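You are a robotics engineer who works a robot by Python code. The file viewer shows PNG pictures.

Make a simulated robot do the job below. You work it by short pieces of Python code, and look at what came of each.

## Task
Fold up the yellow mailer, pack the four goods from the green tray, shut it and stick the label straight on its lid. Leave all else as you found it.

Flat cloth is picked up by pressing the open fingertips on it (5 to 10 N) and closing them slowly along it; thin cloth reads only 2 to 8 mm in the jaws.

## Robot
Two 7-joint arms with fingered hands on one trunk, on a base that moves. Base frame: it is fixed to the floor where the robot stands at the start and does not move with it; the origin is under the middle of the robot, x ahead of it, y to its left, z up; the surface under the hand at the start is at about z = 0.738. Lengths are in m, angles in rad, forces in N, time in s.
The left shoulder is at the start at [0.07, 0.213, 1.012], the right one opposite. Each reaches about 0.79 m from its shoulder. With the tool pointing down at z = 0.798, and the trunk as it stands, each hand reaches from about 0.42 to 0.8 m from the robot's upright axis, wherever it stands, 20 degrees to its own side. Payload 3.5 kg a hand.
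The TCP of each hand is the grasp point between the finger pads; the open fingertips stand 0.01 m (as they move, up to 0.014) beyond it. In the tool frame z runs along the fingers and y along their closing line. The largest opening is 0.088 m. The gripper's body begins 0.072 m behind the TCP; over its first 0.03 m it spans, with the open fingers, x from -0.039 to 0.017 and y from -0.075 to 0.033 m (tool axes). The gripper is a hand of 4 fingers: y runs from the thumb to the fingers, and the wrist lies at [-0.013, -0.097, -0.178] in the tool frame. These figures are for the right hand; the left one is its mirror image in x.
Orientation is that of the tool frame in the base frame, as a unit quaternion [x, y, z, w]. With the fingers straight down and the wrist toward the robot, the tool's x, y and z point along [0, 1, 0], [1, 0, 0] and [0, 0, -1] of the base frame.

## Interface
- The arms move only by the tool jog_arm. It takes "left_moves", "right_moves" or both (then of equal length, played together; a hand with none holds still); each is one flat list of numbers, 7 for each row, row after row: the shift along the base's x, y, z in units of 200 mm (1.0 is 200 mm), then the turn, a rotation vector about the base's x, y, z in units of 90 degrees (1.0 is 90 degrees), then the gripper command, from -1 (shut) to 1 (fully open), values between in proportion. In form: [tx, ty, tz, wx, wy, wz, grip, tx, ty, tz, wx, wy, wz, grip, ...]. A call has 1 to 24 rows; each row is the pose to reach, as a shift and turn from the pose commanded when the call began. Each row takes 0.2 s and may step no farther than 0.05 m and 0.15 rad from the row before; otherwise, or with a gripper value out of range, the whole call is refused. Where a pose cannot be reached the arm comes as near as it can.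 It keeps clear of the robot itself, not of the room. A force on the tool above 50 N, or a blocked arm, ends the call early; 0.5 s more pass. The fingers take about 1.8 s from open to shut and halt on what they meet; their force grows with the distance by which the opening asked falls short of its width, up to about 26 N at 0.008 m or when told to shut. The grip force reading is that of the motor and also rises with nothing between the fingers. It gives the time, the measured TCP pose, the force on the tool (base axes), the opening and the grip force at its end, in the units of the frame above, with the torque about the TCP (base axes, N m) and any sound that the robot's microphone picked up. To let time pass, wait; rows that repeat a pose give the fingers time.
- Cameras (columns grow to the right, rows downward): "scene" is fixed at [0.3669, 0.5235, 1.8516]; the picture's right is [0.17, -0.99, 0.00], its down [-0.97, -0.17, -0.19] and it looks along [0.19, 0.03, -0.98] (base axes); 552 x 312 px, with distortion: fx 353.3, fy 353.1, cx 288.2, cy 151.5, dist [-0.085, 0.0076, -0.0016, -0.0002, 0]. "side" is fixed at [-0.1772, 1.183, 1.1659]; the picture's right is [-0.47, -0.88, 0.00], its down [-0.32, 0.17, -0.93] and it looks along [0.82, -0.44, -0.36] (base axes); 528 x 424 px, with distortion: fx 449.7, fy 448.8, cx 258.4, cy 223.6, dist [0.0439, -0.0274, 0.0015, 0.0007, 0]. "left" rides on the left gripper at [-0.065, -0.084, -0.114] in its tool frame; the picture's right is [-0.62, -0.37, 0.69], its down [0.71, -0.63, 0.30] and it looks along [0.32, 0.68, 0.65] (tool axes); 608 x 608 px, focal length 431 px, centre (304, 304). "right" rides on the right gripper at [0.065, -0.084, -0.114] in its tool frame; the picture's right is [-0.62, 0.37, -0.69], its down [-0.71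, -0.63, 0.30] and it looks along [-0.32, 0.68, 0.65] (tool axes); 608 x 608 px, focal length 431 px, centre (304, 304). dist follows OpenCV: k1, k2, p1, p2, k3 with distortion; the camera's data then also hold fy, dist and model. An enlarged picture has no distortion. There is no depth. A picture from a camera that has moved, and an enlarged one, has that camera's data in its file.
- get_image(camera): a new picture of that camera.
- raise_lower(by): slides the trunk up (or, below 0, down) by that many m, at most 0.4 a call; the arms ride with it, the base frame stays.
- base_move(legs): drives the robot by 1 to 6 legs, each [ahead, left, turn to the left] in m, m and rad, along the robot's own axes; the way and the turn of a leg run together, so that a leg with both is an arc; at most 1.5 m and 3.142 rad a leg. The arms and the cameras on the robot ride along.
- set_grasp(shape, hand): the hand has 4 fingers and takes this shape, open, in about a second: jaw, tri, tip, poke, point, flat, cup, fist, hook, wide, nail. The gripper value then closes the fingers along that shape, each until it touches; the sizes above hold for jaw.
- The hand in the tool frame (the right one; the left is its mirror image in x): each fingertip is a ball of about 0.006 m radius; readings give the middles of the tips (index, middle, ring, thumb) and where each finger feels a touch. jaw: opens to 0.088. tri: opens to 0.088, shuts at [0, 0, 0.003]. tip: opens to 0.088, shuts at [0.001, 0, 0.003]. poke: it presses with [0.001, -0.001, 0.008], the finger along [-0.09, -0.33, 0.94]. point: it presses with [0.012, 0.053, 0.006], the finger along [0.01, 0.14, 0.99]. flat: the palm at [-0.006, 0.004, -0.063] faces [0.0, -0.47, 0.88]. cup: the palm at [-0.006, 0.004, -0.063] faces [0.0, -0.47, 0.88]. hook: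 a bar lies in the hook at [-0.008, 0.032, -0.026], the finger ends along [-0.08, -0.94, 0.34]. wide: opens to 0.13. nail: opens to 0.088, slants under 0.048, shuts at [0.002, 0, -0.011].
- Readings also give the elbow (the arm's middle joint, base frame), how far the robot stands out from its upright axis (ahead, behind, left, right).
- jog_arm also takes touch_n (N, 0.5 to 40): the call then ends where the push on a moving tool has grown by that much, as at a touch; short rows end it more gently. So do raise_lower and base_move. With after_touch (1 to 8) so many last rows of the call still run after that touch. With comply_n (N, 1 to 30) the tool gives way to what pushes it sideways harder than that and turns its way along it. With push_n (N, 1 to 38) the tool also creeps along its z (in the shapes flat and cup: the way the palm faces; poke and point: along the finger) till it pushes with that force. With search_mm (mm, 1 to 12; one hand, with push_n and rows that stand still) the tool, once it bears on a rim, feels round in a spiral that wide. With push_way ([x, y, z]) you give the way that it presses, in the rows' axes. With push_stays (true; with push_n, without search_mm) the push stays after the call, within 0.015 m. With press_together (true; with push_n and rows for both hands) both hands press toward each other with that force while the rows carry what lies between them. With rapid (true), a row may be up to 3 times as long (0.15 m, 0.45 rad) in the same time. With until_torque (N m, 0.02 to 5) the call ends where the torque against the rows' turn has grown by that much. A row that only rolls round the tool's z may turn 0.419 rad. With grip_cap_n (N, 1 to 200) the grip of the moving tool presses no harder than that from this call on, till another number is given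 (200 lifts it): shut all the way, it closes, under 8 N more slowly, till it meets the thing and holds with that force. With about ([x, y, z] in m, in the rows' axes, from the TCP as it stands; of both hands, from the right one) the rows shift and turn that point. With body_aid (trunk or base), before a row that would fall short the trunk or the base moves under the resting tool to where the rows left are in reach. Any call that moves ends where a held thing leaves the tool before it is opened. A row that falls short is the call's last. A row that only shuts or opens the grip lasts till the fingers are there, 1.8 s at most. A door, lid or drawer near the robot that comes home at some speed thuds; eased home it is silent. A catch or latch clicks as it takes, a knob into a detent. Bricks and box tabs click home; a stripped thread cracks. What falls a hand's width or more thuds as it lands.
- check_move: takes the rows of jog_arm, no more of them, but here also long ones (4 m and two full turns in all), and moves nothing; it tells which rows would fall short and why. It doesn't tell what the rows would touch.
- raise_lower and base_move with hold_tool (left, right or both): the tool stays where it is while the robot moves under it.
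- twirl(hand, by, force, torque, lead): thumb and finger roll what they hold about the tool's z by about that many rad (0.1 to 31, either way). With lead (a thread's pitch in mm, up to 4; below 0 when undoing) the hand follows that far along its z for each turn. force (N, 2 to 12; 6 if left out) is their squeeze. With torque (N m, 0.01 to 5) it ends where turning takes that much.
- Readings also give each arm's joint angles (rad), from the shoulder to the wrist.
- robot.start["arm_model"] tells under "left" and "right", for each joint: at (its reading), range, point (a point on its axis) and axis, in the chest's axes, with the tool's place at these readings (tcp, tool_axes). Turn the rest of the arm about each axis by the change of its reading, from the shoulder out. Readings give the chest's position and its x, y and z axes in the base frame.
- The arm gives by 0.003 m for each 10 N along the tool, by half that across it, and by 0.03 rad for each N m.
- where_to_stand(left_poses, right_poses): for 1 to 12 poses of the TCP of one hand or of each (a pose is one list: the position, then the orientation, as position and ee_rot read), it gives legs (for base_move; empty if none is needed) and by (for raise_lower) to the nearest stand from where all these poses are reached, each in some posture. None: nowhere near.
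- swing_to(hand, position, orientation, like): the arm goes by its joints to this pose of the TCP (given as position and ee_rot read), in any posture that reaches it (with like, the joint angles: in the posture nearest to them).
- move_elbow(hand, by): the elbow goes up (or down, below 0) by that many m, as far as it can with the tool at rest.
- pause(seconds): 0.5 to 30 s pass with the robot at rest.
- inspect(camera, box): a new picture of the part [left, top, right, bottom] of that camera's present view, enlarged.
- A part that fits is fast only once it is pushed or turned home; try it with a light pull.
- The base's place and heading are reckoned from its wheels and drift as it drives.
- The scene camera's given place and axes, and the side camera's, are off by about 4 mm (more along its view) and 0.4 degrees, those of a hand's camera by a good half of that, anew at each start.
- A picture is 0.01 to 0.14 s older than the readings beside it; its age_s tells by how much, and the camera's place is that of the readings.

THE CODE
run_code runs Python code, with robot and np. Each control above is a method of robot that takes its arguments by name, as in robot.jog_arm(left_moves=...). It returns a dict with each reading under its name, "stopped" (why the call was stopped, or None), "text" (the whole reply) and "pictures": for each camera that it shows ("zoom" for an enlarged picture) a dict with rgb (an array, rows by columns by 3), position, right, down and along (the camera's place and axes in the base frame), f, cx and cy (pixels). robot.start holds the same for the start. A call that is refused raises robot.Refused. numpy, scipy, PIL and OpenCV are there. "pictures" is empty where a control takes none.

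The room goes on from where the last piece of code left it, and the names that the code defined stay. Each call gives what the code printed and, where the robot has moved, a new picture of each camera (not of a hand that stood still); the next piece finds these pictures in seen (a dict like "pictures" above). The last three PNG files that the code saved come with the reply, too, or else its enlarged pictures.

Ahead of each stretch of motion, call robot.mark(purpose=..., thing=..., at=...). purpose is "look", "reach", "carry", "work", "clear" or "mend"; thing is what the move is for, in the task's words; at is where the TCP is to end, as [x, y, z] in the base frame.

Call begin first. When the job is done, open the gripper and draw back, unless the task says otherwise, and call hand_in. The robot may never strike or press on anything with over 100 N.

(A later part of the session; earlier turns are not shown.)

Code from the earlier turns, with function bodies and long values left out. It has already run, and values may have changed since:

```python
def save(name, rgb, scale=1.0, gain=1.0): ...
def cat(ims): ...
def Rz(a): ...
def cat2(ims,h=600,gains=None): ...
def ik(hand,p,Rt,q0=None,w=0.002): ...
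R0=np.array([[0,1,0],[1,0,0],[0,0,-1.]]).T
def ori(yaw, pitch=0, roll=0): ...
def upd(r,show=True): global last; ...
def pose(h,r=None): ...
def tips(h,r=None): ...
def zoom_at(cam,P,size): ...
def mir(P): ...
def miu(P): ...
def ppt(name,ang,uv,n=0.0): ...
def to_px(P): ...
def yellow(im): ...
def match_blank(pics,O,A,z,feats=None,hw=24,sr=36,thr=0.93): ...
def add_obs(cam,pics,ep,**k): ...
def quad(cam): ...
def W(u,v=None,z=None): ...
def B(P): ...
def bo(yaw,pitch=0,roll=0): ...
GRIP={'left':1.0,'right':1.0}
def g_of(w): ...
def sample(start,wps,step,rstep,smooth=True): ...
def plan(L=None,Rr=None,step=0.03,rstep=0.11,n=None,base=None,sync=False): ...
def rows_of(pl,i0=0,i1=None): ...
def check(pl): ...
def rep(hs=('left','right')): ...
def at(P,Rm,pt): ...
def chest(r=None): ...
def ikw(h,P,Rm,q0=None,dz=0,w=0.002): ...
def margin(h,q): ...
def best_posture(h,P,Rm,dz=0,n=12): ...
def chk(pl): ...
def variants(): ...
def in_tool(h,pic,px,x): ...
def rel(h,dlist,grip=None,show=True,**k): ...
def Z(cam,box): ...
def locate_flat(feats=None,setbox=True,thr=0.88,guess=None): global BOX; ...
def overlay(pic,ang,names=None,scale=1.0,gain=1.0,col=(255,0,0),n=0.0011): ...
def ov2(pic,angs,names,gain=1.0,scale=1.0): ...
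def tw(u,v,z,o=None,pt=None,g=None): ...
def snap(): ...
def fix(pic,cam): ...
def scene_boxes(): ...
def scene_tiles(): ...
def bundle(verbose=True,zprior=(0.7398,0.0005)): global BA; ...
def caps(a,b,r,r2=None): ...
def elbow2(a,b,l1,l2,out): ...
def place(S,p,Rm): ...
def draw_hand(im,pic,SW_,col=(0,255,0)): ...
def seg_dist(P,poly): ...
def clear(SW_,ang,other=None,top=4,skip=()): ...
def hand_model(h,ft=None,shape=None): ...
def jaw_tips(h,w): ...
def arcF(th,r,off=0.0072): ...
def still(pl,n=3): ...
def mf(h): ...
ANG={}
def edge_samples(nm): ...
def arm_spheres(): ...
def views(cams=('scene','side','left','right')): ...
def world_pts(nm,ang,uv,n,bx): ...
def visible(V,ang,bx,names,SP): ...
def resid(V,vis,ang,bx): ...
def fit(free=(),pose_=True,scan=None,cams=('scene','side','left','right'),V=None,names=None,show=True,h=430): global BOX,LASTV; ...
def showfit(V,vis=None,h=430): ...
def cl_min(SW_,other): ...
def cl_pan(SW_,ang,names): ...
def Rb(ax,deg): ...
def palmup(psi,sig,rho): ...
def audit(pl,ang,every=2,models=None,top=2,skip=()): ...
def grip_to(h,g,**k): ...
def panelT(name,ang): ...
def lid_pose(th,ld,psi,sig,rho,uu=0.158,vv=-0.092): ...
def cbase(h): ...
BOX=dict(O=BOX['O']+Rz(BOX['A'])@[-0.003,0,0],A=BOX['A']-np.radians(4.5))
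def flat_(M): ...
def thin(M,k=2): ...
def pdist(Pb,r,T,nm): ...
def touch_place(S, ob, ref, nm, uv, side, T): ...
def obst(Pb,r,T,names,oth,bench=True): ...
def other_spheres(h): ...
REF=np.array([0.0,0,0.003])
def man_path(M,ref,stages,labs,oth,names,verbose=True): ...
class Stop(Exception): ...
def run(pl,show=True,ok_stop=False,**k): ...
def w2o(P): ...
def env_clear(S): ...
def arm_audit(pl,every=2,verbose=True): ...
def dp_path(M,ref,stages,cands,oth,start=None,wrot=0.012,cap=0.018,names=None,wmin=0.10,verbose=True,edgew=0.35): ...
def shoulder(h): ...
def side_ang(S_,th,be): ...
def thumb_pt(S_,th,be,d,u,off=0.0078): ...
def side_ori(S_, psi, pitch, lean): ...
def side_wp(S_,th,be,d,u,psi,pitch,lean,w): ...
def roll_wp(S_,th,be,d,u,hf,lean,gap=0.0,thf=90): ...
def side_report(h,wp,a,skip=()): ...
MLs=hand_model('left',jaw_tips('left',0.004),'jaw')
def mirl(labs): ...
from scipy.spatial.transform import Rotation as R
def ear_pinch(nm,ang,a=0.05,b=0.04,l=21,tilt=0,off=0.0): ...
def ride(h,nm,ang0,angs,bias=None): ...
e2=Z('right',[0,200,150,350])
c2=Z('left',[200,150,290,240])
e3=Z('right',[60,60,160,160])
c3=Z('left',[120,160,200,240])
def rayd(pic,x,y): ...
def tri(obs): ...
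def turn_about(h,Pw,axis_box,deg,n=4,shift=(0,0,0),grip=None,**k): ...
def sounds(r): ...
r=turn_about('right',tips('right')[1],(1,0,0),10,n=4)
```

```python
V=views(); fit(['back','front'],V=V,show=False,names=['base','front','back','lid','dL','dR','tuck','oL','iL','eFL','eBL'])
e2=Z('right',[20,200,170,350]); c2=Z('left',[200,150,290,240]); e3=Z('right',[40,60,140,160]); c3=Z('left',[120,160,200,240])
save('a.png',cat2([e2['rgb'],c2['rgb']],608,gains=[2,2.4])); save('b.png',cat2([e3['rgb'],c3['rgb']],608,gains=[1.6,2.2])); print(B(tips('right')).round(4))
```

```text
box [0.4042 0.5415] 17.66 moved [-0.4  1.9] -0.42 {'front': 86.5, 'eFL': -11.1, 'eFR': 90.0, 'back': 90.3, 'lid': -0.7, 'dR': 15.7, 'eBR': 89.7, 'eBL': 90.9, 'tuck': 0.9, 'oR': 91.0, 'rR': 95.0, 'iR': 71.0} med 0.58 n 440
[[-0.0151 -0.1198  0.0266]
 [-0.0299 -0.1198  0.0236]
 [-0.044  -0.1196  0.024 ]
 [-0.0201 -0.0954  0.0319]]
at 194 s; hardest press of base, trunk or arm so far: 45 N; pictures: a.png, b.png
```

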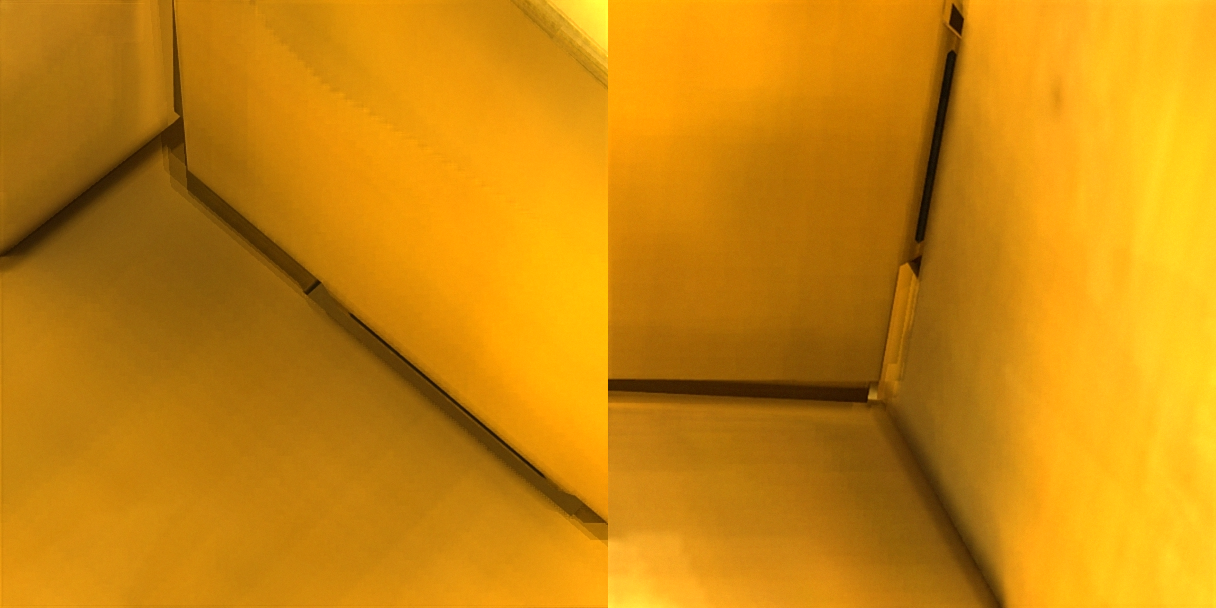

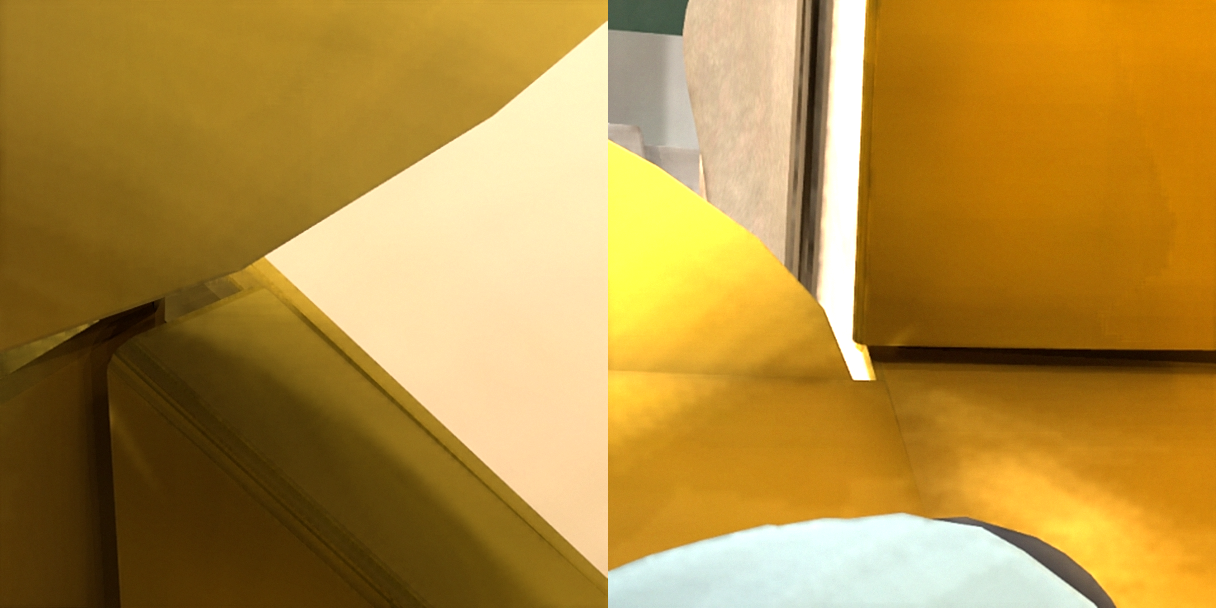

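```python
for nm,o in {'bottom corner':[(e2,(187,171)),(c2,(880-608,379))],'tab root':[(e2,(319,280)),(c2,(899-608,264))],'top corner':[(e3,(109,360)),(c3,(866-608,346))]}.items():
    P,e=tri(o); print(nm,B(P).round(4),round(e,4))
f_=Z('left',[200,20,290,110]); g_=Z('right',[200,390,350,540])
save('a.png',cat2([g_['rgb'],f_['rgb']],608,gains=[2.2,2.4]))
```

```text
bottom corner [ 0.0676 -0.1066  0.004 ] 0.0001
tab root [ 0.0531 -0.1067  0.004 ] 0.0002
top corner [ 0.0715 -0.1081  0.0699] 0.0001
at 194 s; hardest press of base, trunk or arm so far: 45 N; pictures: a.png
```

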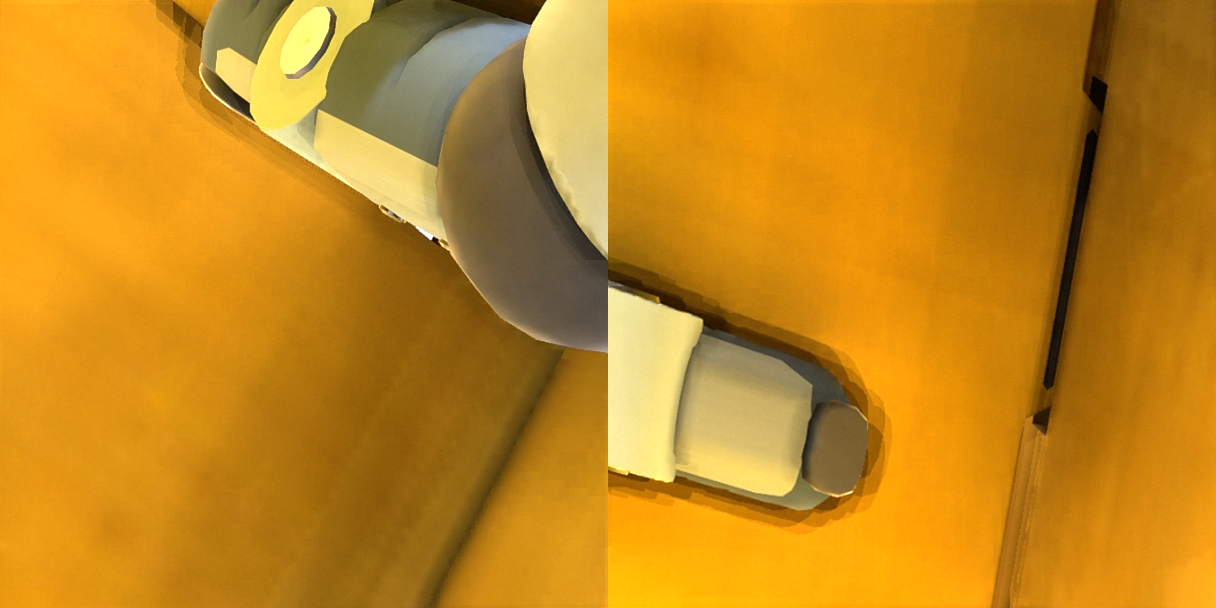

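```python
print(r['text']); print([k for k in r.keys()])
save('a.png',cat2([Z('left',[215,25,255,65])['rgb'],Z('right',[80,255,130,305])['rgb']],608,gains=[2.4,2.2]))
```

```text
time_s: 192.9
left_position: [0.3927, 0.6554, 0.7795]
left_ee_rot: [0.962, 0.146, 0.227, -0.036]
left_contact_force: [-0.3, -3.7, 1.2]
left_mean force: [-0.39, -3.24, 1.34]
left_torque: [0.01, 0.07, -0.19]
left_gripper_width: 0.0
left_grasp_force: 26.1
left_shape: jaw
left_fingertips: [[-0.0051, 0.0013, 0.0029], [0.0106, 0.0041, 0.002], [0.0224, 0.0049, -0.001], [0.0002, -0.0067, 0.0019]]
left_touch: [[-0.0051, -0.0009, 0.0026], [0.0103, 0.0001, 0.0022], [0.0243, 0.0022, -0.0015], [-0.0003, -0.0038, 0.0017]]
left_joint angles: [2.14, 0.452, 0.206, 1.958, -0.337, 0.007, -2.04]
left_elbow: [0.1575, 0.7948, 1.1928]
right_position: [0.4168, 0.4317, 0.768]
right_ee_rot: [0.977, 0.15, 0.067, -0.135]
right_contact_force: [1.2, 3.4, 1.3]
right_mean force: [0.62, 3.5, 1.22]
right_torque: [-0.05, -0.05, 0.02]
right_gripper_width: 0.0165
right_grasp_force: 26.1
right_shape: jaw
right_fingertips: [[0.0057, 0.012, 0.002], [-0.0094, 0.0125, 0.0023], [-0.0232, 0.012, -0.0004], [0.0011, -0.013, 0.0021]]
right_touch: [[0.0056, 0.0089, 0.0036], [-0.0084, 0.009, 0.0025], [-0.023, 0.0088, 0.0007], [0.0014, -0.0098, 0.0013]]
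right_joint angles: [2.066, -0.12, 0.735, 1.848, 1.045, -0.227, 1.848]
right_elbow: [0.3351, 0.3312, 1.1909]
right joints allow a turn about the tool's z of: [2.094, -1.396]
trunk travel left (down, up): [-0.635, 0.205]
robot x, y, heading: [-0.0322, 0.3753, 0.322]
stands out: [0.521, 0.265, 0.407, 0.271]
chest position: [-0.0291, 0.3778, 1.0723]
chest axes: [[0.9483, 0.3172, -0.0031], [-0.3172, 0.9483, -0.0009], [0.0027, 0.0018, 1.0]]
hardest press of base, trunk or arm so far: 45 N
stops so far: 1
['stopped', 'text', 'time_s', 'left_position', 'left_ee_rot', 'left_contact_force', 'left_mean force', 'left_torque', 'left_gripper_width', 'left_grasp_force', 'left_shape', 'left_fingertips', 'left_touch', 'left_joint angles', 'left_elbow', 'right_position', 'right_ee_rot', 'right_contact_force', 'right_mean force', 'right_torque', 'right_gripper_width', 'right_grasp_force', 'right_shape', 'right_fingertips', 'right_touch', 'right_joint angles', 'right_elbow', "right joints allow a turn about the tool's z of", 'trunk travel left (down, up)', 'robot x, y, heading', 'stands out', 'chest position', 'chest axes', 'hardest press of base, trunk or arm so far', 'stops so far', 'pictures']
at 194 s; hardest press of base, trunk or arm so far: 45 N; pictures: a.png
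```

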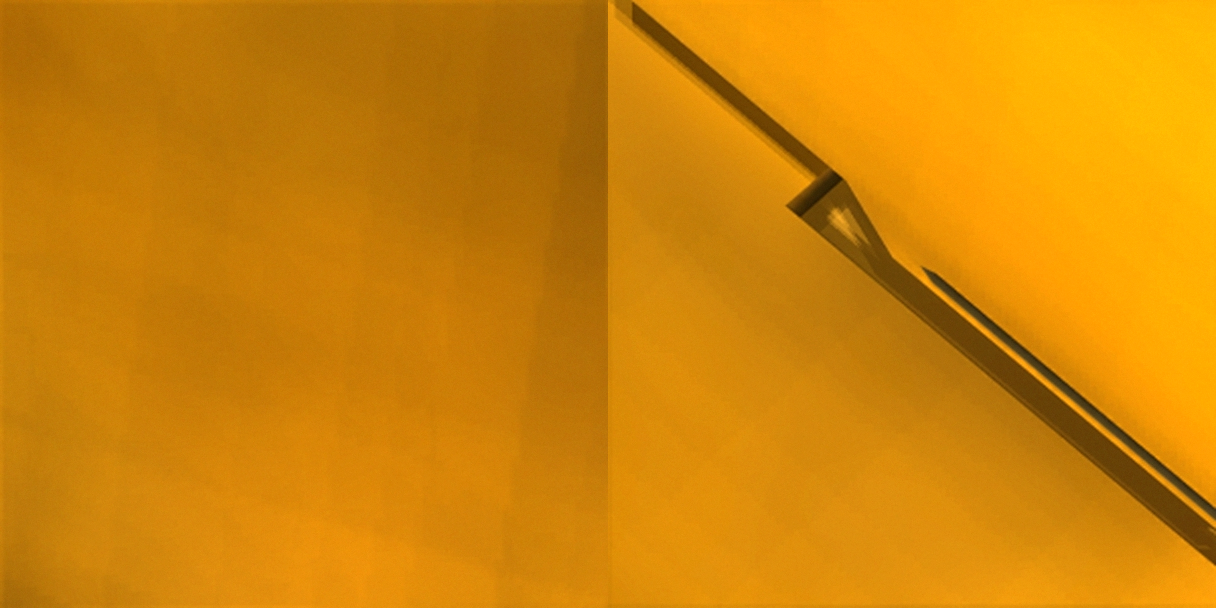

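```python
r=robot.pause(0.5); upd(r,False); rep(); print(sounds(r))
print([l for l in r['text'].split('\n') if not l.startswith(('left','right','chest','robot','trunk','stands'))])
```

```text
Traceback (most recent call last):
  File "code106", line 1, in <module>
    r=robot.pause(0.5); upd(r,False); rep(); print(sounds(r))
TypeError: Robot.__getattr__.<locals>.call() takes 0 positional arguments but 1 was given
at 194 s; hardest press of base, trunk or arm so far: 45 N; pictures: none, as the robot has not moved
```

```python
r=robot.pause(seconds=0.5); upd(r,False); rep(); print(sounds(r))
print([l for l in r['text'].split('\n') if not l.startswith(('left','right','chest','robot','trunk','stands'))])
```

```text
t 194.0 stopped: None ['hardest press of base, trunk or arm so far: 45 N', 'stops so far: 1']
  left tcp [0.0254 0.113  0.0415] idx [0.0221 0.1117 0.0366] thb [0.0265 0.1197 0.0399] F [ 0.  -1.3  1.7] w 0.0 g 26.7 q [ 2.14  0.45  0.21  1.96 -0.34  0.01 -2.04] {'left_touch': [[-0.0048, -0.0007, 0.0023], [0.0106, -0.0002, 0.0037], [0.023, 0.0007, -0.0008], [-0.0003, -0.0044, 0.0018]]}
  right tcp [-0.0216 -0.1084  0.0301] idx [-0.019  -0.1155  0.027 ] thb [-0.022  -0.1004  0.0314] F [0.5 1.1 0.1] w 0.0111 g 26.0 q [ 2.06 -0.12  0.74  1.85  1.04 -0.22  1.85] {'right_touch': [[0.0005, 0.005, 0.0015], [-0.009, 0.0064, 0.003], [-0.0236, 0.0046, 0.0], [0.0004, -0.0056, 0.0002]]}
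[]
['time_s: 194.0', 'hardest press of base, trunk or arm so far: 45 N', 'stops so far: 1']
at 194 s; hardest press of base, trunk or arm so far: 45 N; pictures: scene, right, side
```

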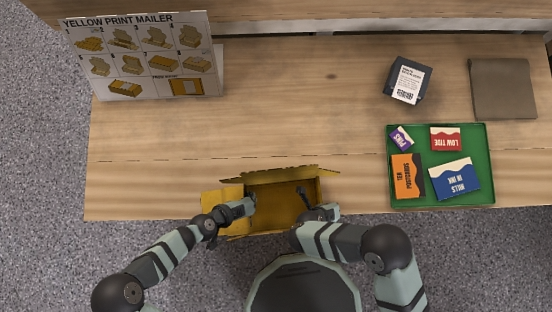

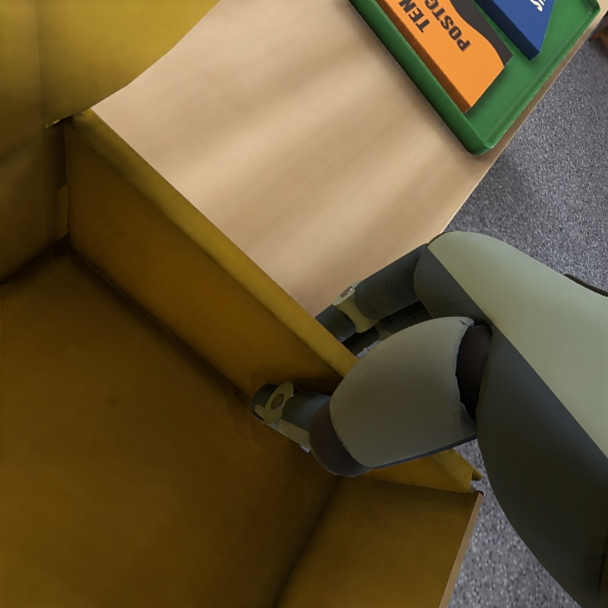

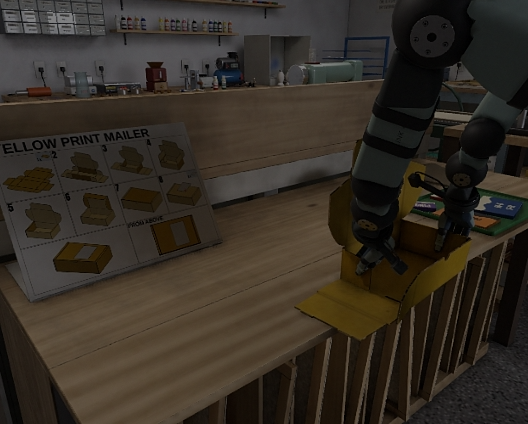

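```python
r=turn_about('right',tips('right')[1],(1,0,0),-8,n=4,shift=(0,0,-0.004)); print(sounds(r),B(tips('right')).round(4),mf('right'))
print([l for l in r['text'].split('\n') if not l.startswith(('left','right','chest','robot','trunk','stands'))])
V=views(); fit(['back','front'],V=V,show=False,names=['base','front','back','lid','dL','dR','tuck','oL','iL','eFL','eBL'])
e2=Z('right',[20,200,170,350]); c2=Z('left',[200,150,290,240]); f_=Z('left',[200,20,290,110])
save('a.png',cat2([e2['rgb'],c2['rgb'],f_['rgb']],500,gains=[2,2.4,2.4]))
```

```text
t 195.7 stopped: None ["right joints allow a turn about the tool's z of: [2.094, -1.571]", 'heard: click, click', 'hardest press of base, trunk or arm so far: 45 N', 'stops so far: 1']
  left tcp [0.0249 0.1128 0.0412] F [-0.1 -0.8  0.7]
  right tcp [-0.0207 -0.1096  0.0274] idx [-0.0189 -0.1174  0.0251] thb [-0.0211 -0.1015  0.0277] F [0.2 1.1 7.9] w 0.011 g 26.6 q [ 2.04 -0.25  0.71  1.75  1.13 -0.31  1.84] {'right_touch': [[0.0017, 0.0065, 0.0018], [-0.0078, 0.006, 0.0008], [-0.0233, 0.0046, -0.0011], [-0.0004, -0.0043, -0.0003]]}
['heard: click, click'] [[-0.0189 -0.1174  0.0251]
 [-0.0293 -0.1189  0.0235]
 [-0.0436 -0.1187  0.0228]
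 [-0.0211 -0.1015  0.0277]] [-0.35  0.02  8.03]
['time_s: 195.7', 'heard: click, click', 'hardest press of base, trunk or arm so far: 45 N', 'stops so far: 1']
box [0.4031 0.5422] 17.38 moved [-0.8  1. ] -0.28 {'front': 86.4, 'eFL': -11.1, 'eFR': 90.0, 'back': 90.7, 'lid': -0.7, 'dR': 15.7, 'eBR': 89.7, 'eBL': 90.9, 'tuck': 0.9, 'oR': 91.0, 'rR': 95.0, 'iR': 71.0} med 0.62 n 433
at 196 s; hardest press of base, trunk or arm so far: 45 N; pictures: scene, right, side, a.png
```

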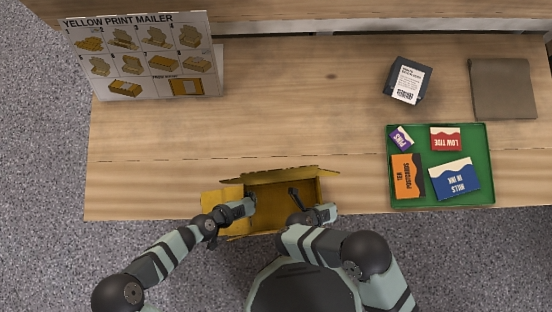

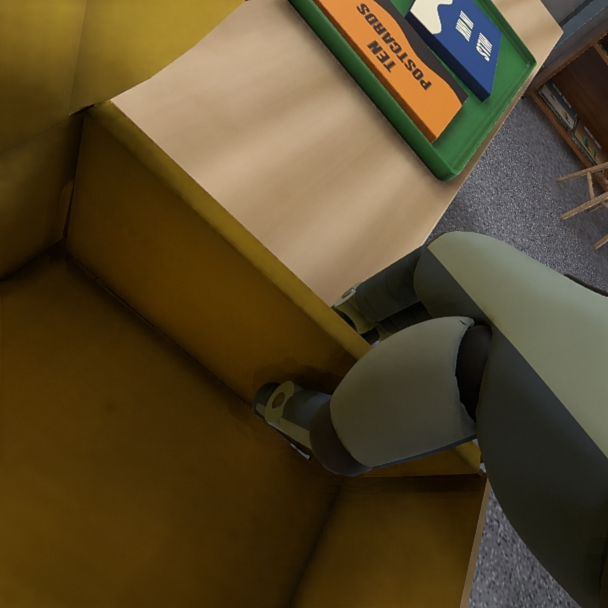

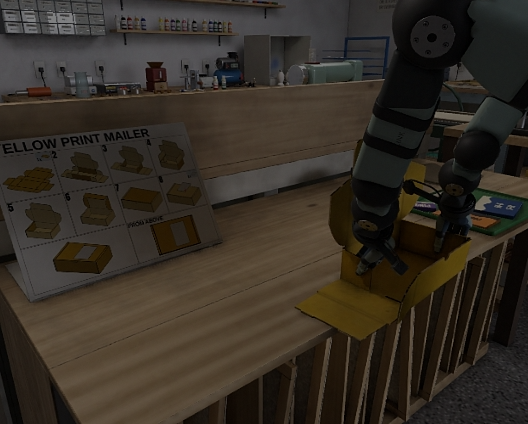

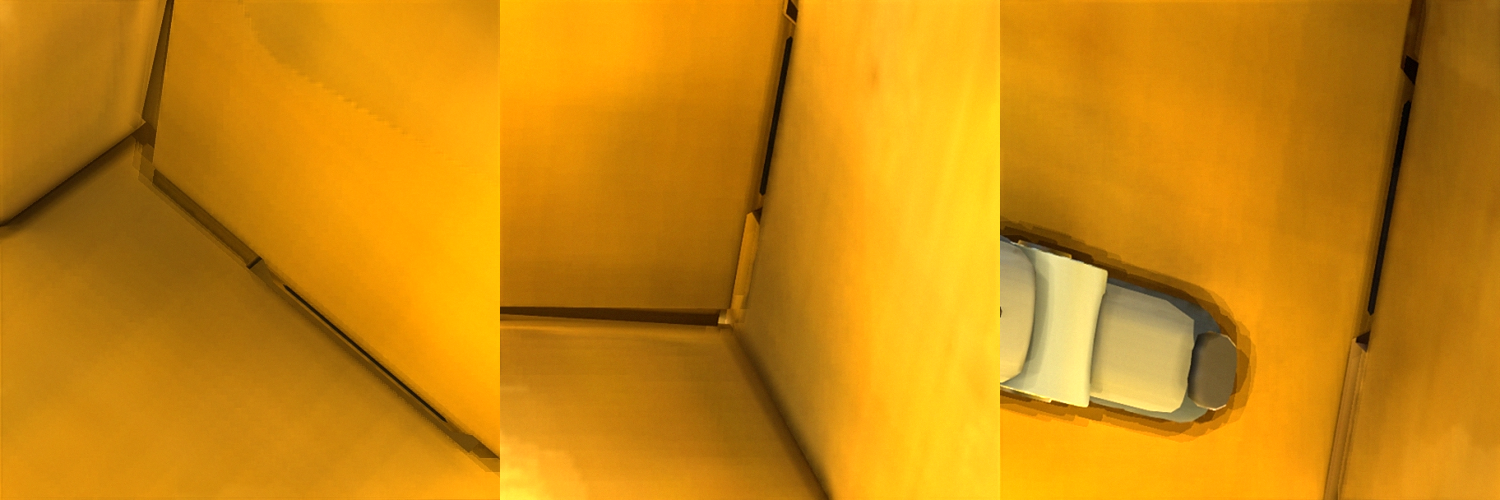

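```python
ANG.update(oR=90.5,rR=90,iR=89.5,eFR=90.5,eBR=90.5)
p,Rm=pose('left'); Ub=Rz(BOX['A'])[:,0]; Vb=Rz(BOX['A'])[:,1]
othR=other_spheres('right')
NML=['base','front','back','eFL','eBL','oL','iL','lid','dL']
A2=dict(ANG,back=87,eBL=70)
stF=[('eFL',(-0.118,0.165),-1,dict(A2,eFL=a)) for a in (-11,15,45,75,100,118,133)]
cands=[((y,pt,ro),ori(y,pt,ro)) for y in range(-120,1,12) for pt in (-10,5,20,35) for ro in (-30,-15,0,15,30)]
wF=dp_path(MLs,REF,stF,cands,othR,start=Rz(BOX['A']).T@Rm,names=NML,wrot=0.02)
pl=plan(L=wF); print(chk(pl))
print(np.round(R.from_matrix(Rz(BOX['A']).T@Rm@R0.T).as_euler('ZXY',degrees=True),1))
```

```text
-11 (-96, 35, 15) [-0.113  0.161  0.045] clear 31 front ring [-0.129  0.154] wrist z 0.135
15 (-96, 35, 15) [-0.091  0.172  0.046] clear 33 oL ring [-0.129  0.163] wrist z 0.136
45 (-96, 35, 15) [-0.058  0.17   0.048] clear 33 oL ring [-0.129  0.175] wrist z 0.139
75 (-96, 35, 15) [-0.03   0.145  0.05 ] clear 15 eBL middle [-0.133  0.167] wrist z 0.140
100 (-96, 35, 15) [-0.021  0.124  0.05 ] clear 16 eBL index [-0.138  0.156] wrist z 0.141
118 (-84, 35, 0) [-0.021  0.103  0.051] clear 27 eBL index [-0.131  0.167] wrist z 0.141
133 (-84, 35, 0) [-0.026  0.088  0.05 ] clear 35 eBL index [-0.131  0.169] wrist z 0.140
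N=14 every row is in reach
[-90.1  26.7   0.3]
at 196 s; hardest press of base, trunk or arm so far: 45 N; pictures: scene, side
```

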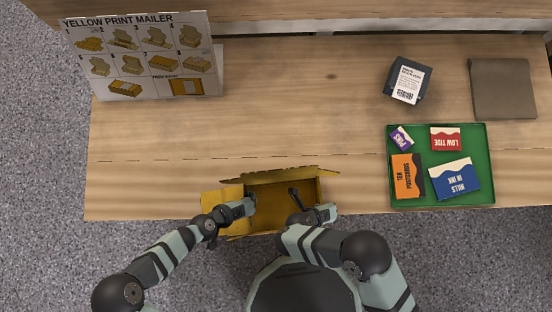

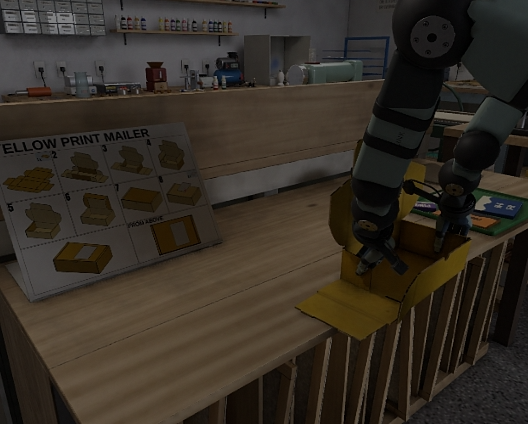

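```python
stF=[('eFL',(-0.110,0.163),-1,dict(A2,eFL=a)) for a in (-11,15,45,75,100,118,133)]
for labs in ([(-90,12,22),(-90,14,20),(-90,18,16),(-88,22,12),(-84,24,8),(-78,24,4),(-72,24,0)],
             [(-80,10,25),(-80,10,25),(-80,14,20),(-80,18,15),(-80,22,10),(-80,24,5),(-80,26,0)]):
    wF=man_path(MLs,REF,stF,labs,othR,NML); pl=plan(L=wF); print(chk(pl))
```

```text
-11 [-0.113  0.158  0.037] clear 23 front ring [-0.121  0.152]
15 [-0.094  0.17   0.038] clear 26 front ring [-0.134  0.149]
45 [-0.065  0.173  0.04 ] clear 27 oL ring [-0.134  0.164]
75 [-0.034  0.152  0.042] clear 17 eBL middle [-0.135  0.165]
100 [-0.021  0.13   0.043] clear 7 eBL index [-0.133  0.16 ]
118 [-0.019  0.11   0.043] clear 21 eBL index [-0.134  0.169]
133 [-0.025  0.091  0.043] clear 28 base index [-0.128  0.176]
N=12 every row is in reach
-11 [-0.114  0.157  0.037] clear 22 front ring [-0.122  0.155]
15 [-0.095  0.17   0.038] clear 25 front ring [-0.134  0.151]
45 [-0.065  0.173  0.04 ] clear 25 front ring [-0.134  0.166]
75 [-0.035  0.153  0.042] clear 18 eBL middle [-0.133  0.166]
100 [-0.021  0.131  0.043] clear 5 eBL index [-0.132  0.161]
118 [-0.019  0.11   0.043] clear 21 eBL index [-0.134  0.168]
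133 [-0.024  0.092  0.043] clear 28 base index [-0.129  0.173]
N=11 every row is in reach
at 196 s; hardest press of base, trunk or arm so far: 45 N; pictures: scene, side
```

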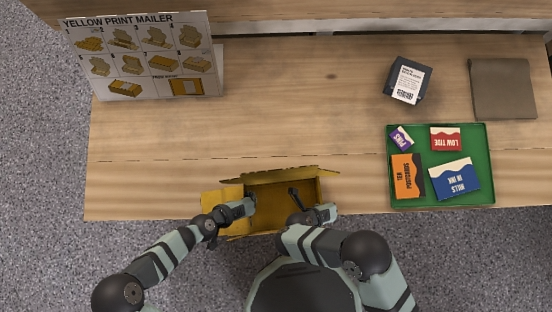

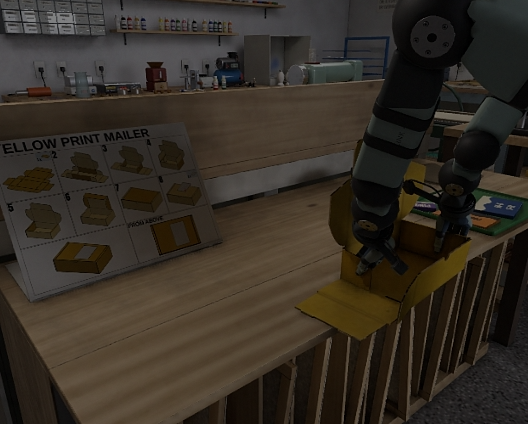

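```python
labsF=[(-90,12,22),(-90,14,20),(-90,18,16),(-88,22,12),(-84,24,8),(-78,24,4),(-72,24,0)]
wF=man_path(MLs,REF,stF,labsF,othR,NML,verbose=False)
p,Rm=pose('left')
rel_=[(p+0.002*Vb+[0,0,0.002],Rm,g_of(0.012)),(p+0.005*Vb+[0,0,0.006],Rm,g_of(0.026)),(p+0.008*Vb+[0,0,0.012],Rm,g_of(0.04))]
ap=[(W(0.012,0.128,0.088),bo(-90,4,25),g_of(0.04)),(W(-0.06,0.15,0.102),bo(-90,10,23),g_of(0.02)),(W(-0.122,0.158,0.092),wF[0][1],g_of(0.004)),(wF[0][0]-0.012*Ub,wF[0][1],g_of(0.004))]
robot.mark(purpose="clear",thing="yellow mailer's left back ear",at=ap[0][0].round(3).tolist())
run(plan(L=rel_,n=6),show=False,ok_stop=True); print(last['stopped'])
pl=plan(L=ap,step=0.022); print(chk(pl)); audit(pl,A2,1,top=3)
robot.mark(purpose="reach",thing="yellow mailer's left front ear",at=ap[-1][0].round(3).tolist())
run(pl)
ANG.update(back=87,eBL=72); V=views(); fit(['back','front','eBL','eFL','lid'],scan={'eBL':np.arange(56,92,3.)},V=V,h=330)
```

```text
None
N=11 every row is in reach
0 l: thumb/eBL 14 ring/eBL 23 middle/eBL 23
1 l: thumb/eBL 28 middle/eBL 32 ring/eBL 34
2 l: thumb/eBL 39 middle/eBL 41 ring/eBL 41
3 l: index/front 43 index/eFL 44 middle/eBL 52
4 l: index/eFL 34 index/front 34 thumb/eFL 43
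5 l: index/eFL 26 thumb/eFL 30 index/front 31
6 l: thumb/eFL 23 index/eFL 25 middle/eFL 28
7 l: thumb/eFL 30 middle/eFL 30 ring/eFL 33
8 l: ring/eFL 23 middle/eFL 26 thumb/eFL 29
9 l: ring/eFL 10 middle/eFL 22 thumb/eFL 26
10 l: ring/eFL 12 middle/eFL 24 thumb/eFL 28
t 200.8 stopped: None ["left joints allow a turn about the tool's z of: [1.222, -0.873]", 'hardest press of base, trunk or arm so far: 45 N', 'stops so far: 1']
  left tcp [-0.1267  0.1571  0.0358] idx [-0.1311  0.149   0.0329] thb [-0.1247  0.1652  0.0312] F [0.1 0.3 0. ] w 0.0043 g 0.0 q [ 2.28  0.86 -0.15  2.32 -0.43 -0.14 -2.51] {}
  right tcp [-0.0205 -0.1106  0.0276] F [-3.   0.8  7.4]
box [0.4023 0.5412] 17.54 moved [-1.1 -0.8] 0.16 {'front': 86.6, 'eFL': -9.8, 'eFR': 90.5, 'back': 90.0, 'lid': -0.0, 'dR': 15.7, 'eBR': 90.5, 'eBL': 66.4, 'tuck': 0.9, 'oR': 90.5, 'rR': 90.0, 'iR': 89.5} med 0.63 n 485
at 201 s; hardest press of base, trunk or arm so far: 45 N; pictures: scene, left, side, fit.png
```

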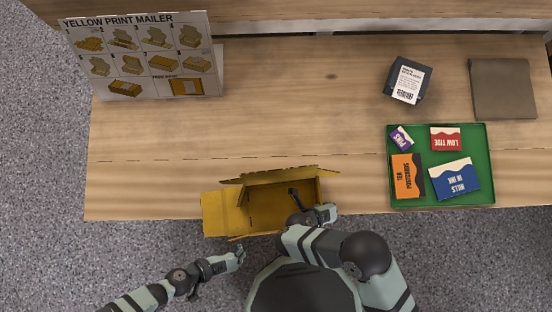

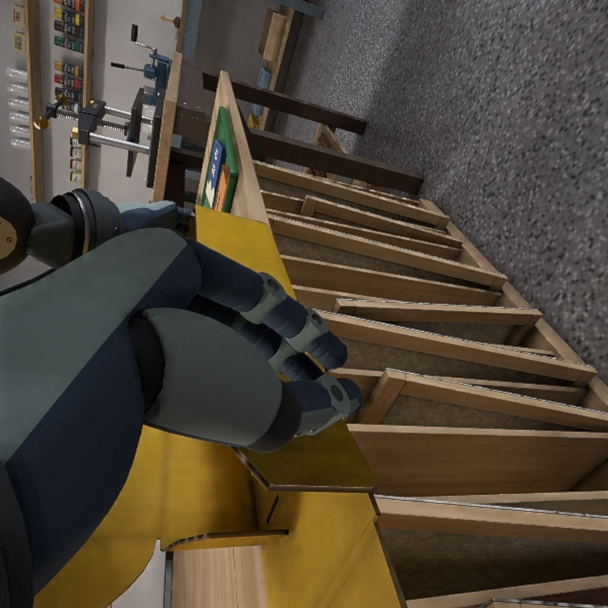

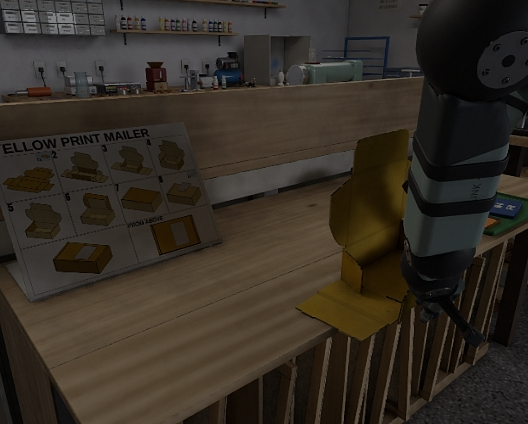

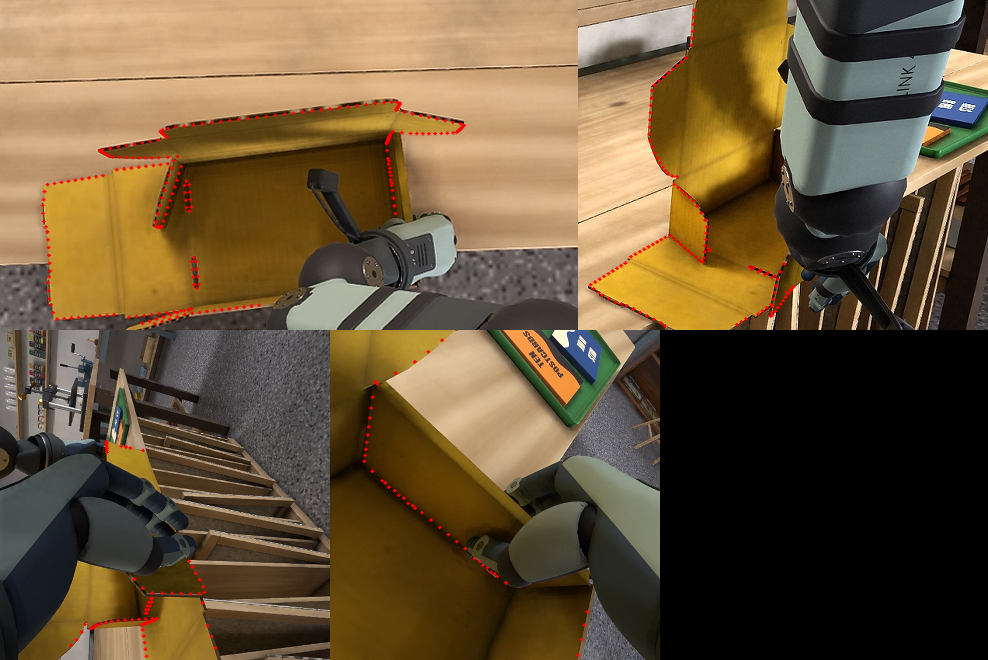

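```python
A2=dict(ANG)
stF=[('eFL',(-0.110,0.163),-1,dict(A2,eFL=a)) for a in (-9,15,45,75,100,118,131)]
wF=man_path(MLs,REF,stF,labsF,othR,NML,verbose=False)
robot.mark(purpose="work",thing="yellow mailer: fold the left front ear in",at=wF[-1][0].round(3).tolist())
run(plan(L=wF[:5],step=0.017),show=False)
r=run(plan(L=wF[5:],step=0.012),touch_n=6,ok_stop=True)
ANG.update(eFL=130); V=views(); fit(['back','front','eBL','eFL'],scan={'eFL':np.arange(100,142,3.)},V=V,h=330)
```

```text
t 204.7 stopped: None ["left joints allow a turn about the tool's z of: [2.269, -1.222]", 'hardest press of base, trunk or arm so far: 45 N', 'stops so far: 1']
  left tcp [-0.0228  0.0952  0.0439] idx [-0.0251  0.0859  0.0447] thb [-0.0249  0.1018  0.0372] F [-2.   0.7  0.5] w 0.0044 g 0.0 q [ 1.95  0.76  0.33  1.94 -0.47 -0.24 -1.75] {'left_touch': [None, None, [0.03, 0.0279, -0.0164], None]}
  right tcp [-0.0187 -0.1108  0.0277] F [ 0.1 -1.4  6.9]
box [0.4146 0.5192] 19.51 moved [  5.1 -24.6] 1.97 {'front': 79.2, 'eFL': 97.4, 'eFR': 90.5, 'back': 102.7, 'lid': -0.0, 'dR': 15.7, 'eBR': 90.5, 'eBL': 71.4, 'tuck': 0.9, 'oR': 90.5, 'rR': 90.0, 'iR': 89.5} med 7.67 n 511
at 205 s; hardest press of base, trunk or arm so far: 45 N; pictures: scene, right, left, side, fit.png
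```

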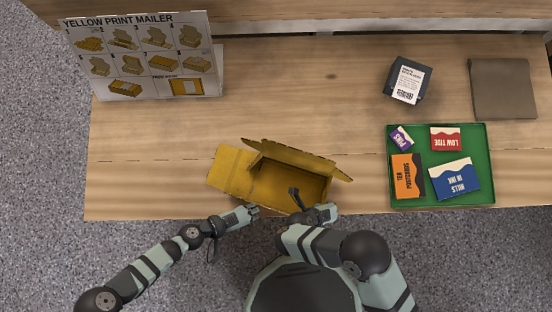

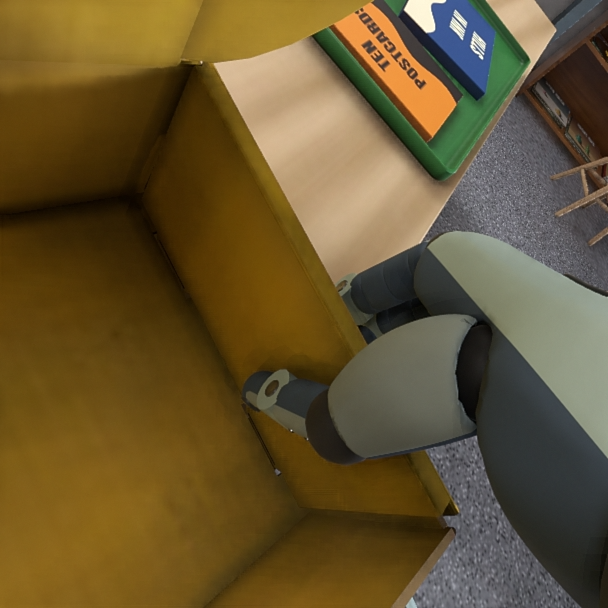

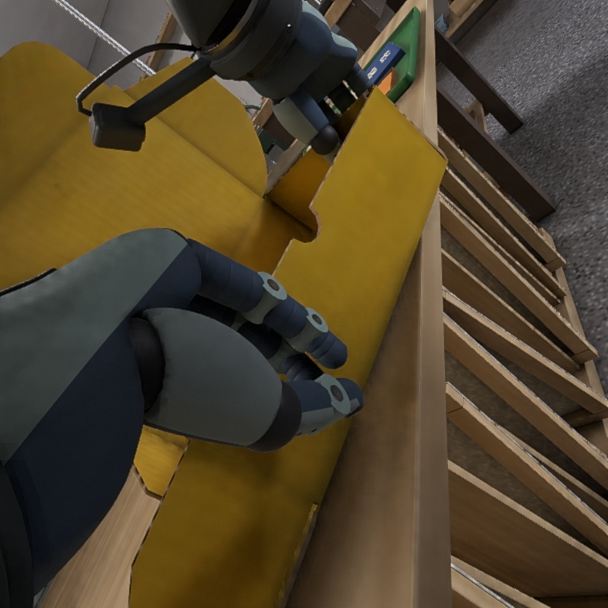

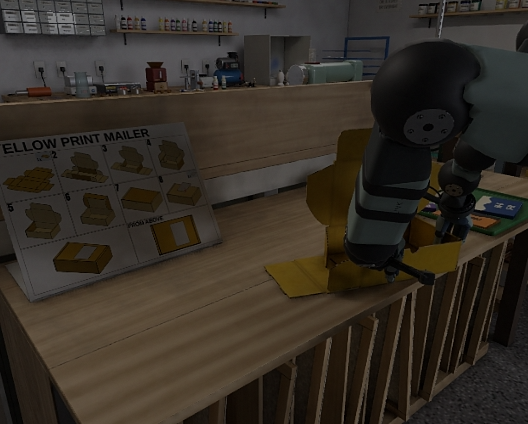

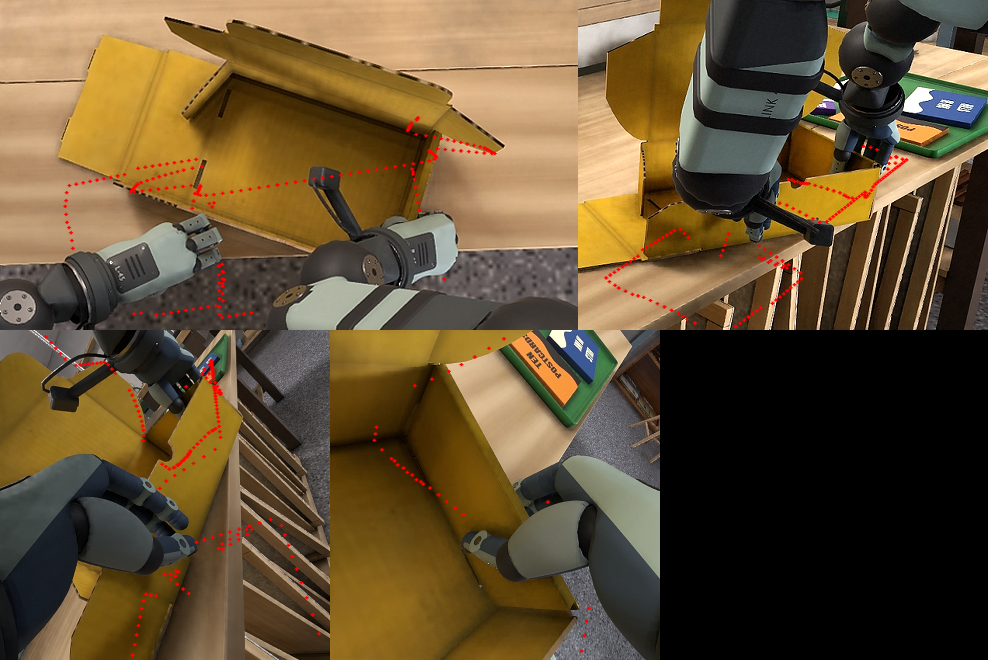

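```python
ANG.update(A2); ANG.update(eFL=-5)
sc=robot.get_image(camera='scene'); 
piv=np.mean(tips('right')[[0,3]],0); A_old=np.radians(17.54); O_old=np.array([0.4023,0.5412,0.7375])
best=None
for dA in (-24,-27,-30):
    BOX['A']=A_old+np.radians(dA); BOX['O']=np.r_[(piv+Rz(np.radians(dA))@(O_old-piv))[:2],0.7375]; V=views()
    fit([],V=V,show=False); fit(['eFL'],V=V,show=False)
V=views(); fit(['back','front','eBL','eFL'],scan={'eFL':np.arange(-15,40,4.)},V=V,h=330); print(B(tips('right')).round(4),last['right_gripper_width'],last['right_touch'],last['right_torque'])
```

```text
box [0.4558 0.5357] -7.8 moved [ 7.  -3.5] -1.34 {'front': 86.6, 'eFL': -5.0, 'eFR': 90.5, 'back': 90.0, 'lid': -0.0, 'dR': 15.7, 'eBR': 90.5, 'eBL': 66.4, 'tuck': 0.9, 'oR': 90.5, 'rR': 90.0, 'iR': 89.5} med 0.73 n 560
box [0.4557 0.5357] -7.76 moved [-0.1 -0. ] 0.04 {'front': 86.6, 'eFL': -1.3, 'eFR': 90.5, 'back': 90.0, 'lid': -0.0, 'dR': 15.7, 'eBR': 90.5, 'eBL': 66.4, 'tuck': 0.9, 'oR': 90.5, 'rR': 90.0, 'iR': 89.5} med 0.7 n 568
box [0.4558 0.5358] -7.81 moved [ 1.3 -2.4] 1.65 {'front': 86.6, 'eFL': -1.3, 'eFR': 90.5, 'back': 90.0, 'lid': -0.0, 'dR': 15.7, 'eBR': 90.5, 'eBL': 66.4, 'tuck': 0.9, 'oR': 90.5, 'rR': 90.0, 'iR': 89.5} med 0.71 n 569
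box [0.4558 0.5357] -7.81 moved [-0. -0.] -0.0 {'front': 86.6, 'eFL': -1.2, 'eFR': 90.5, 'back': 90.0, 'lid': -0.0, 'dR': 15.7, 'eBR': 90.5, 'eBL': 66.4, 'tuck': 0.9, 'oR': 90.5, 'rR': 90.0, 'iR': 89.5} med 0.71 n 570
box [0.4557 0.5359] -7.8 moved [-4.6 -1.6] 4.66 {'front': 86.6, 'eFL': -1.2, 'eFR': 90.5, 'back': 90.0, 'lid': -0.0, 'dR': 15.7, 'eBR': 90.5, 'eBL': 66.4, 'tuck': 0.9, 'oR': 90.5, 'rR': 90.0, 'iR': 89.5} med 0.69 n 570
box [0.4557 0.5359] -7.8 moved [ 0. -0.] -0.0 {'front': 86.6, 'eFL': -1.2, 'eFR': 90.5, 'back': 90.0, 'lid': -0.0, 'dR': 15.7, 'eBR': 90.5, 'eBL': 66.4, 'tuck': 0.9, 'oR': 90.5, 'rR': 90.0, 'iR': 89.5} med 0.69 n 571
box [0.4551 0.5362] -7.91 moved [-0.7  0.2] -0.11 {'front': 88.0, 'eFL': -1.2, 'eFR': 90.5, 'back': 89.9, 'lid': -0.0, 'dR': 15.7, 'eBR': 90.5, 'eBL': 66.9, 'tuck': 0.9, 'oR': 90.5, 'rR': 90.0, 'iR': 89.5} med 0.67 n 576
[[-0.0133 -0.1173  0.0239]
 [-0.0271 -0.1187  0.0247]
 [-0.0428 -0.1224  0.0263]
 [-0.0216 -0.1016  0.0291]] 0.0074 [[0.0059, 0.0084, 0.0031], [-0.0069, 0.0029, 0.0042], None, [0.0031, -0.0042, 0.0011]] [-0.08, -0.04, -0.16]
at 205 s; hardest press of base, trunk or arm so far: 45 N; pictures: fit.png
```

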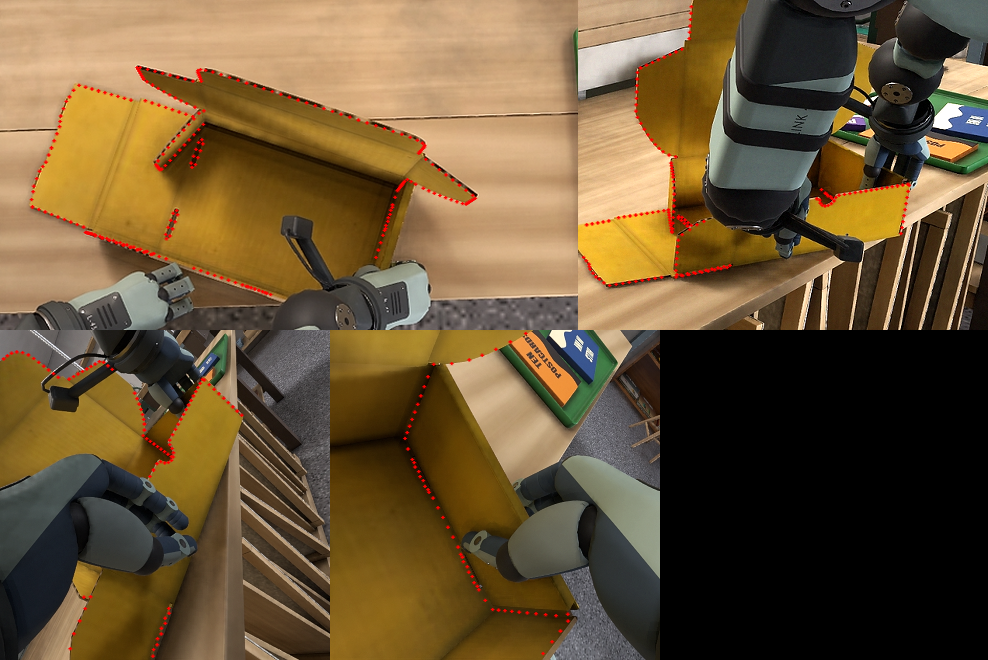

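```python
def Wo(u,v,z): return O_old+Rz(A_old)@np.array([u,v,z])
pR,RR=pose('right'); piv=np.mean(tips('right')[[0,3]],0)
def spin(p,Rm,piv,deg,dz=0,sh=(0,0,0)):
    Q=Rz(np.radians(deg)); return (piv+Q@(p-piv)+np.array([0,0,dz])+np.array(sh),Q@Rm)
pL,RL=pose('left'); oS=Rz(A_old)@ori(-90,12,22)
wl=[(Wo(-0.09,0.125,0.042),Rz(A_old)@ori(-82,17,12)),(Wo(-0.138,0.157,0.037),oS)]
wr=[spin(pR,RR,piv,3,0.0005),spin(pR,RR,piv,10,0.0005)]
pl=plan(L=wl,Rr=wr,step=0.016,sync=True,base={'right':cbase('right')}); print(chk(pl))
robot.mark(purpose="mend",thing="yellow mailer: turn it back square to the bench edge",at=wr[-1][0].round(3).tolist())
run(still(pl,2),ok_stop=True); print(last['right_torque'],mf('right'))
def refit(dAs,free=(),piv_=None,**k):
    A0_,O0_=BOX['A'],BOX['O'].copy(); pv=O0_ if piv_ is None else piv_; res=[]
    import io,contextlib
    for dA in dAs:
        BOX['A']=A0_+np.radians(dA); BOX['O']=np.r_[(pv+Rz(np.radians(dA))@(O0_-pv))[:2],0.7375]; V_=views(('scene',))
        f=io.StringIO()
        with contextlib.redirect_stdout(f): fit([],V=V_,show=False); fit([],V=V_,show=False)
        med=float(f.getvalue().strip().split('med')[-1].split()[0]); res.append((med,BOX['A'],BOX['O'].copy()))
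    res.sort(key=lambda t:t[0]); print([(round(m,2),round(np.degrees(a),1)) for m,a,o in res]); BOX['A'],BOX['O']=res[0][1],res[0][2]
    V_=views(); fit(list(free),V=V_,h=330,**k); return V_
V=refit((8,14,20,26,32),['back','front'],piv)
```

```text
N=9 every row is in reach
t 207.8 stopped: None ["left joints allow a turn about the tool's z of: [1.047, -0.698]", "right joints allow a turn about the tool's z of: [2.269, -1.396]", 'hardest press of base, trunk or arm so far: 45 N', 'stops so far: 1']
  left tcp [-0.2476  0.0797  0.0364] idx [-0.248   0.0706  0.0336] thb [-0.2493  0.0879  0.0317] F [-1.  -0.2 -0.8] w 0.0044 g 0.1 q [ 2.33  0.93 -0.17  2.37 -0.37 -0.13 -2.57] {}
  right tcp [-0.0227 -0.111   0.0282] idx [-0.0134 -0.1139  0.026 ] thb [-0.0275 -0.1034  0.0274] F [-0.1  1.4  2. ] w 0.0074 g 26.1 q [ 2.07 -0.24  0.7   1.84  1.08 -0.2   1.75] {'right_touch': [[0.0047, 0.0048, 0.0022], [-0.0088, 0.0032, 0.002], [-0.0217, 0.0009, -0.0022], [-0.0009, -0.0063, 0.0009]]}
[0.02, 0.01, -0.02] [0.36 0.36 1.51]
[(0.55, np.float64(19.0)), (0.57, np.float64(19.1)), (0.59, np.float64(19.0)), (0.63, np.float64(19.1)), (0.68, np.float64(19.1))]
box [0.4012 0.5408] 18.9 moved [-0.4 -0.1] -0.12 {'front': 87.4, 'eFL': -1.2, 'eFR': 90.5, 'back': 89.8, 'lid': -0.0, 'dR': 15.7, 'eBR': 90.5, 'eBL': 66.9, 'tuck': 0.9, 'oR': 90.5, 'rR': 90.0, 'iR': 89.5} med 0.68 n 532
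at 208 s; hardest press of base, trunk or arm so far: 45 N; pictures: scene, right, left, side, fit.png
```

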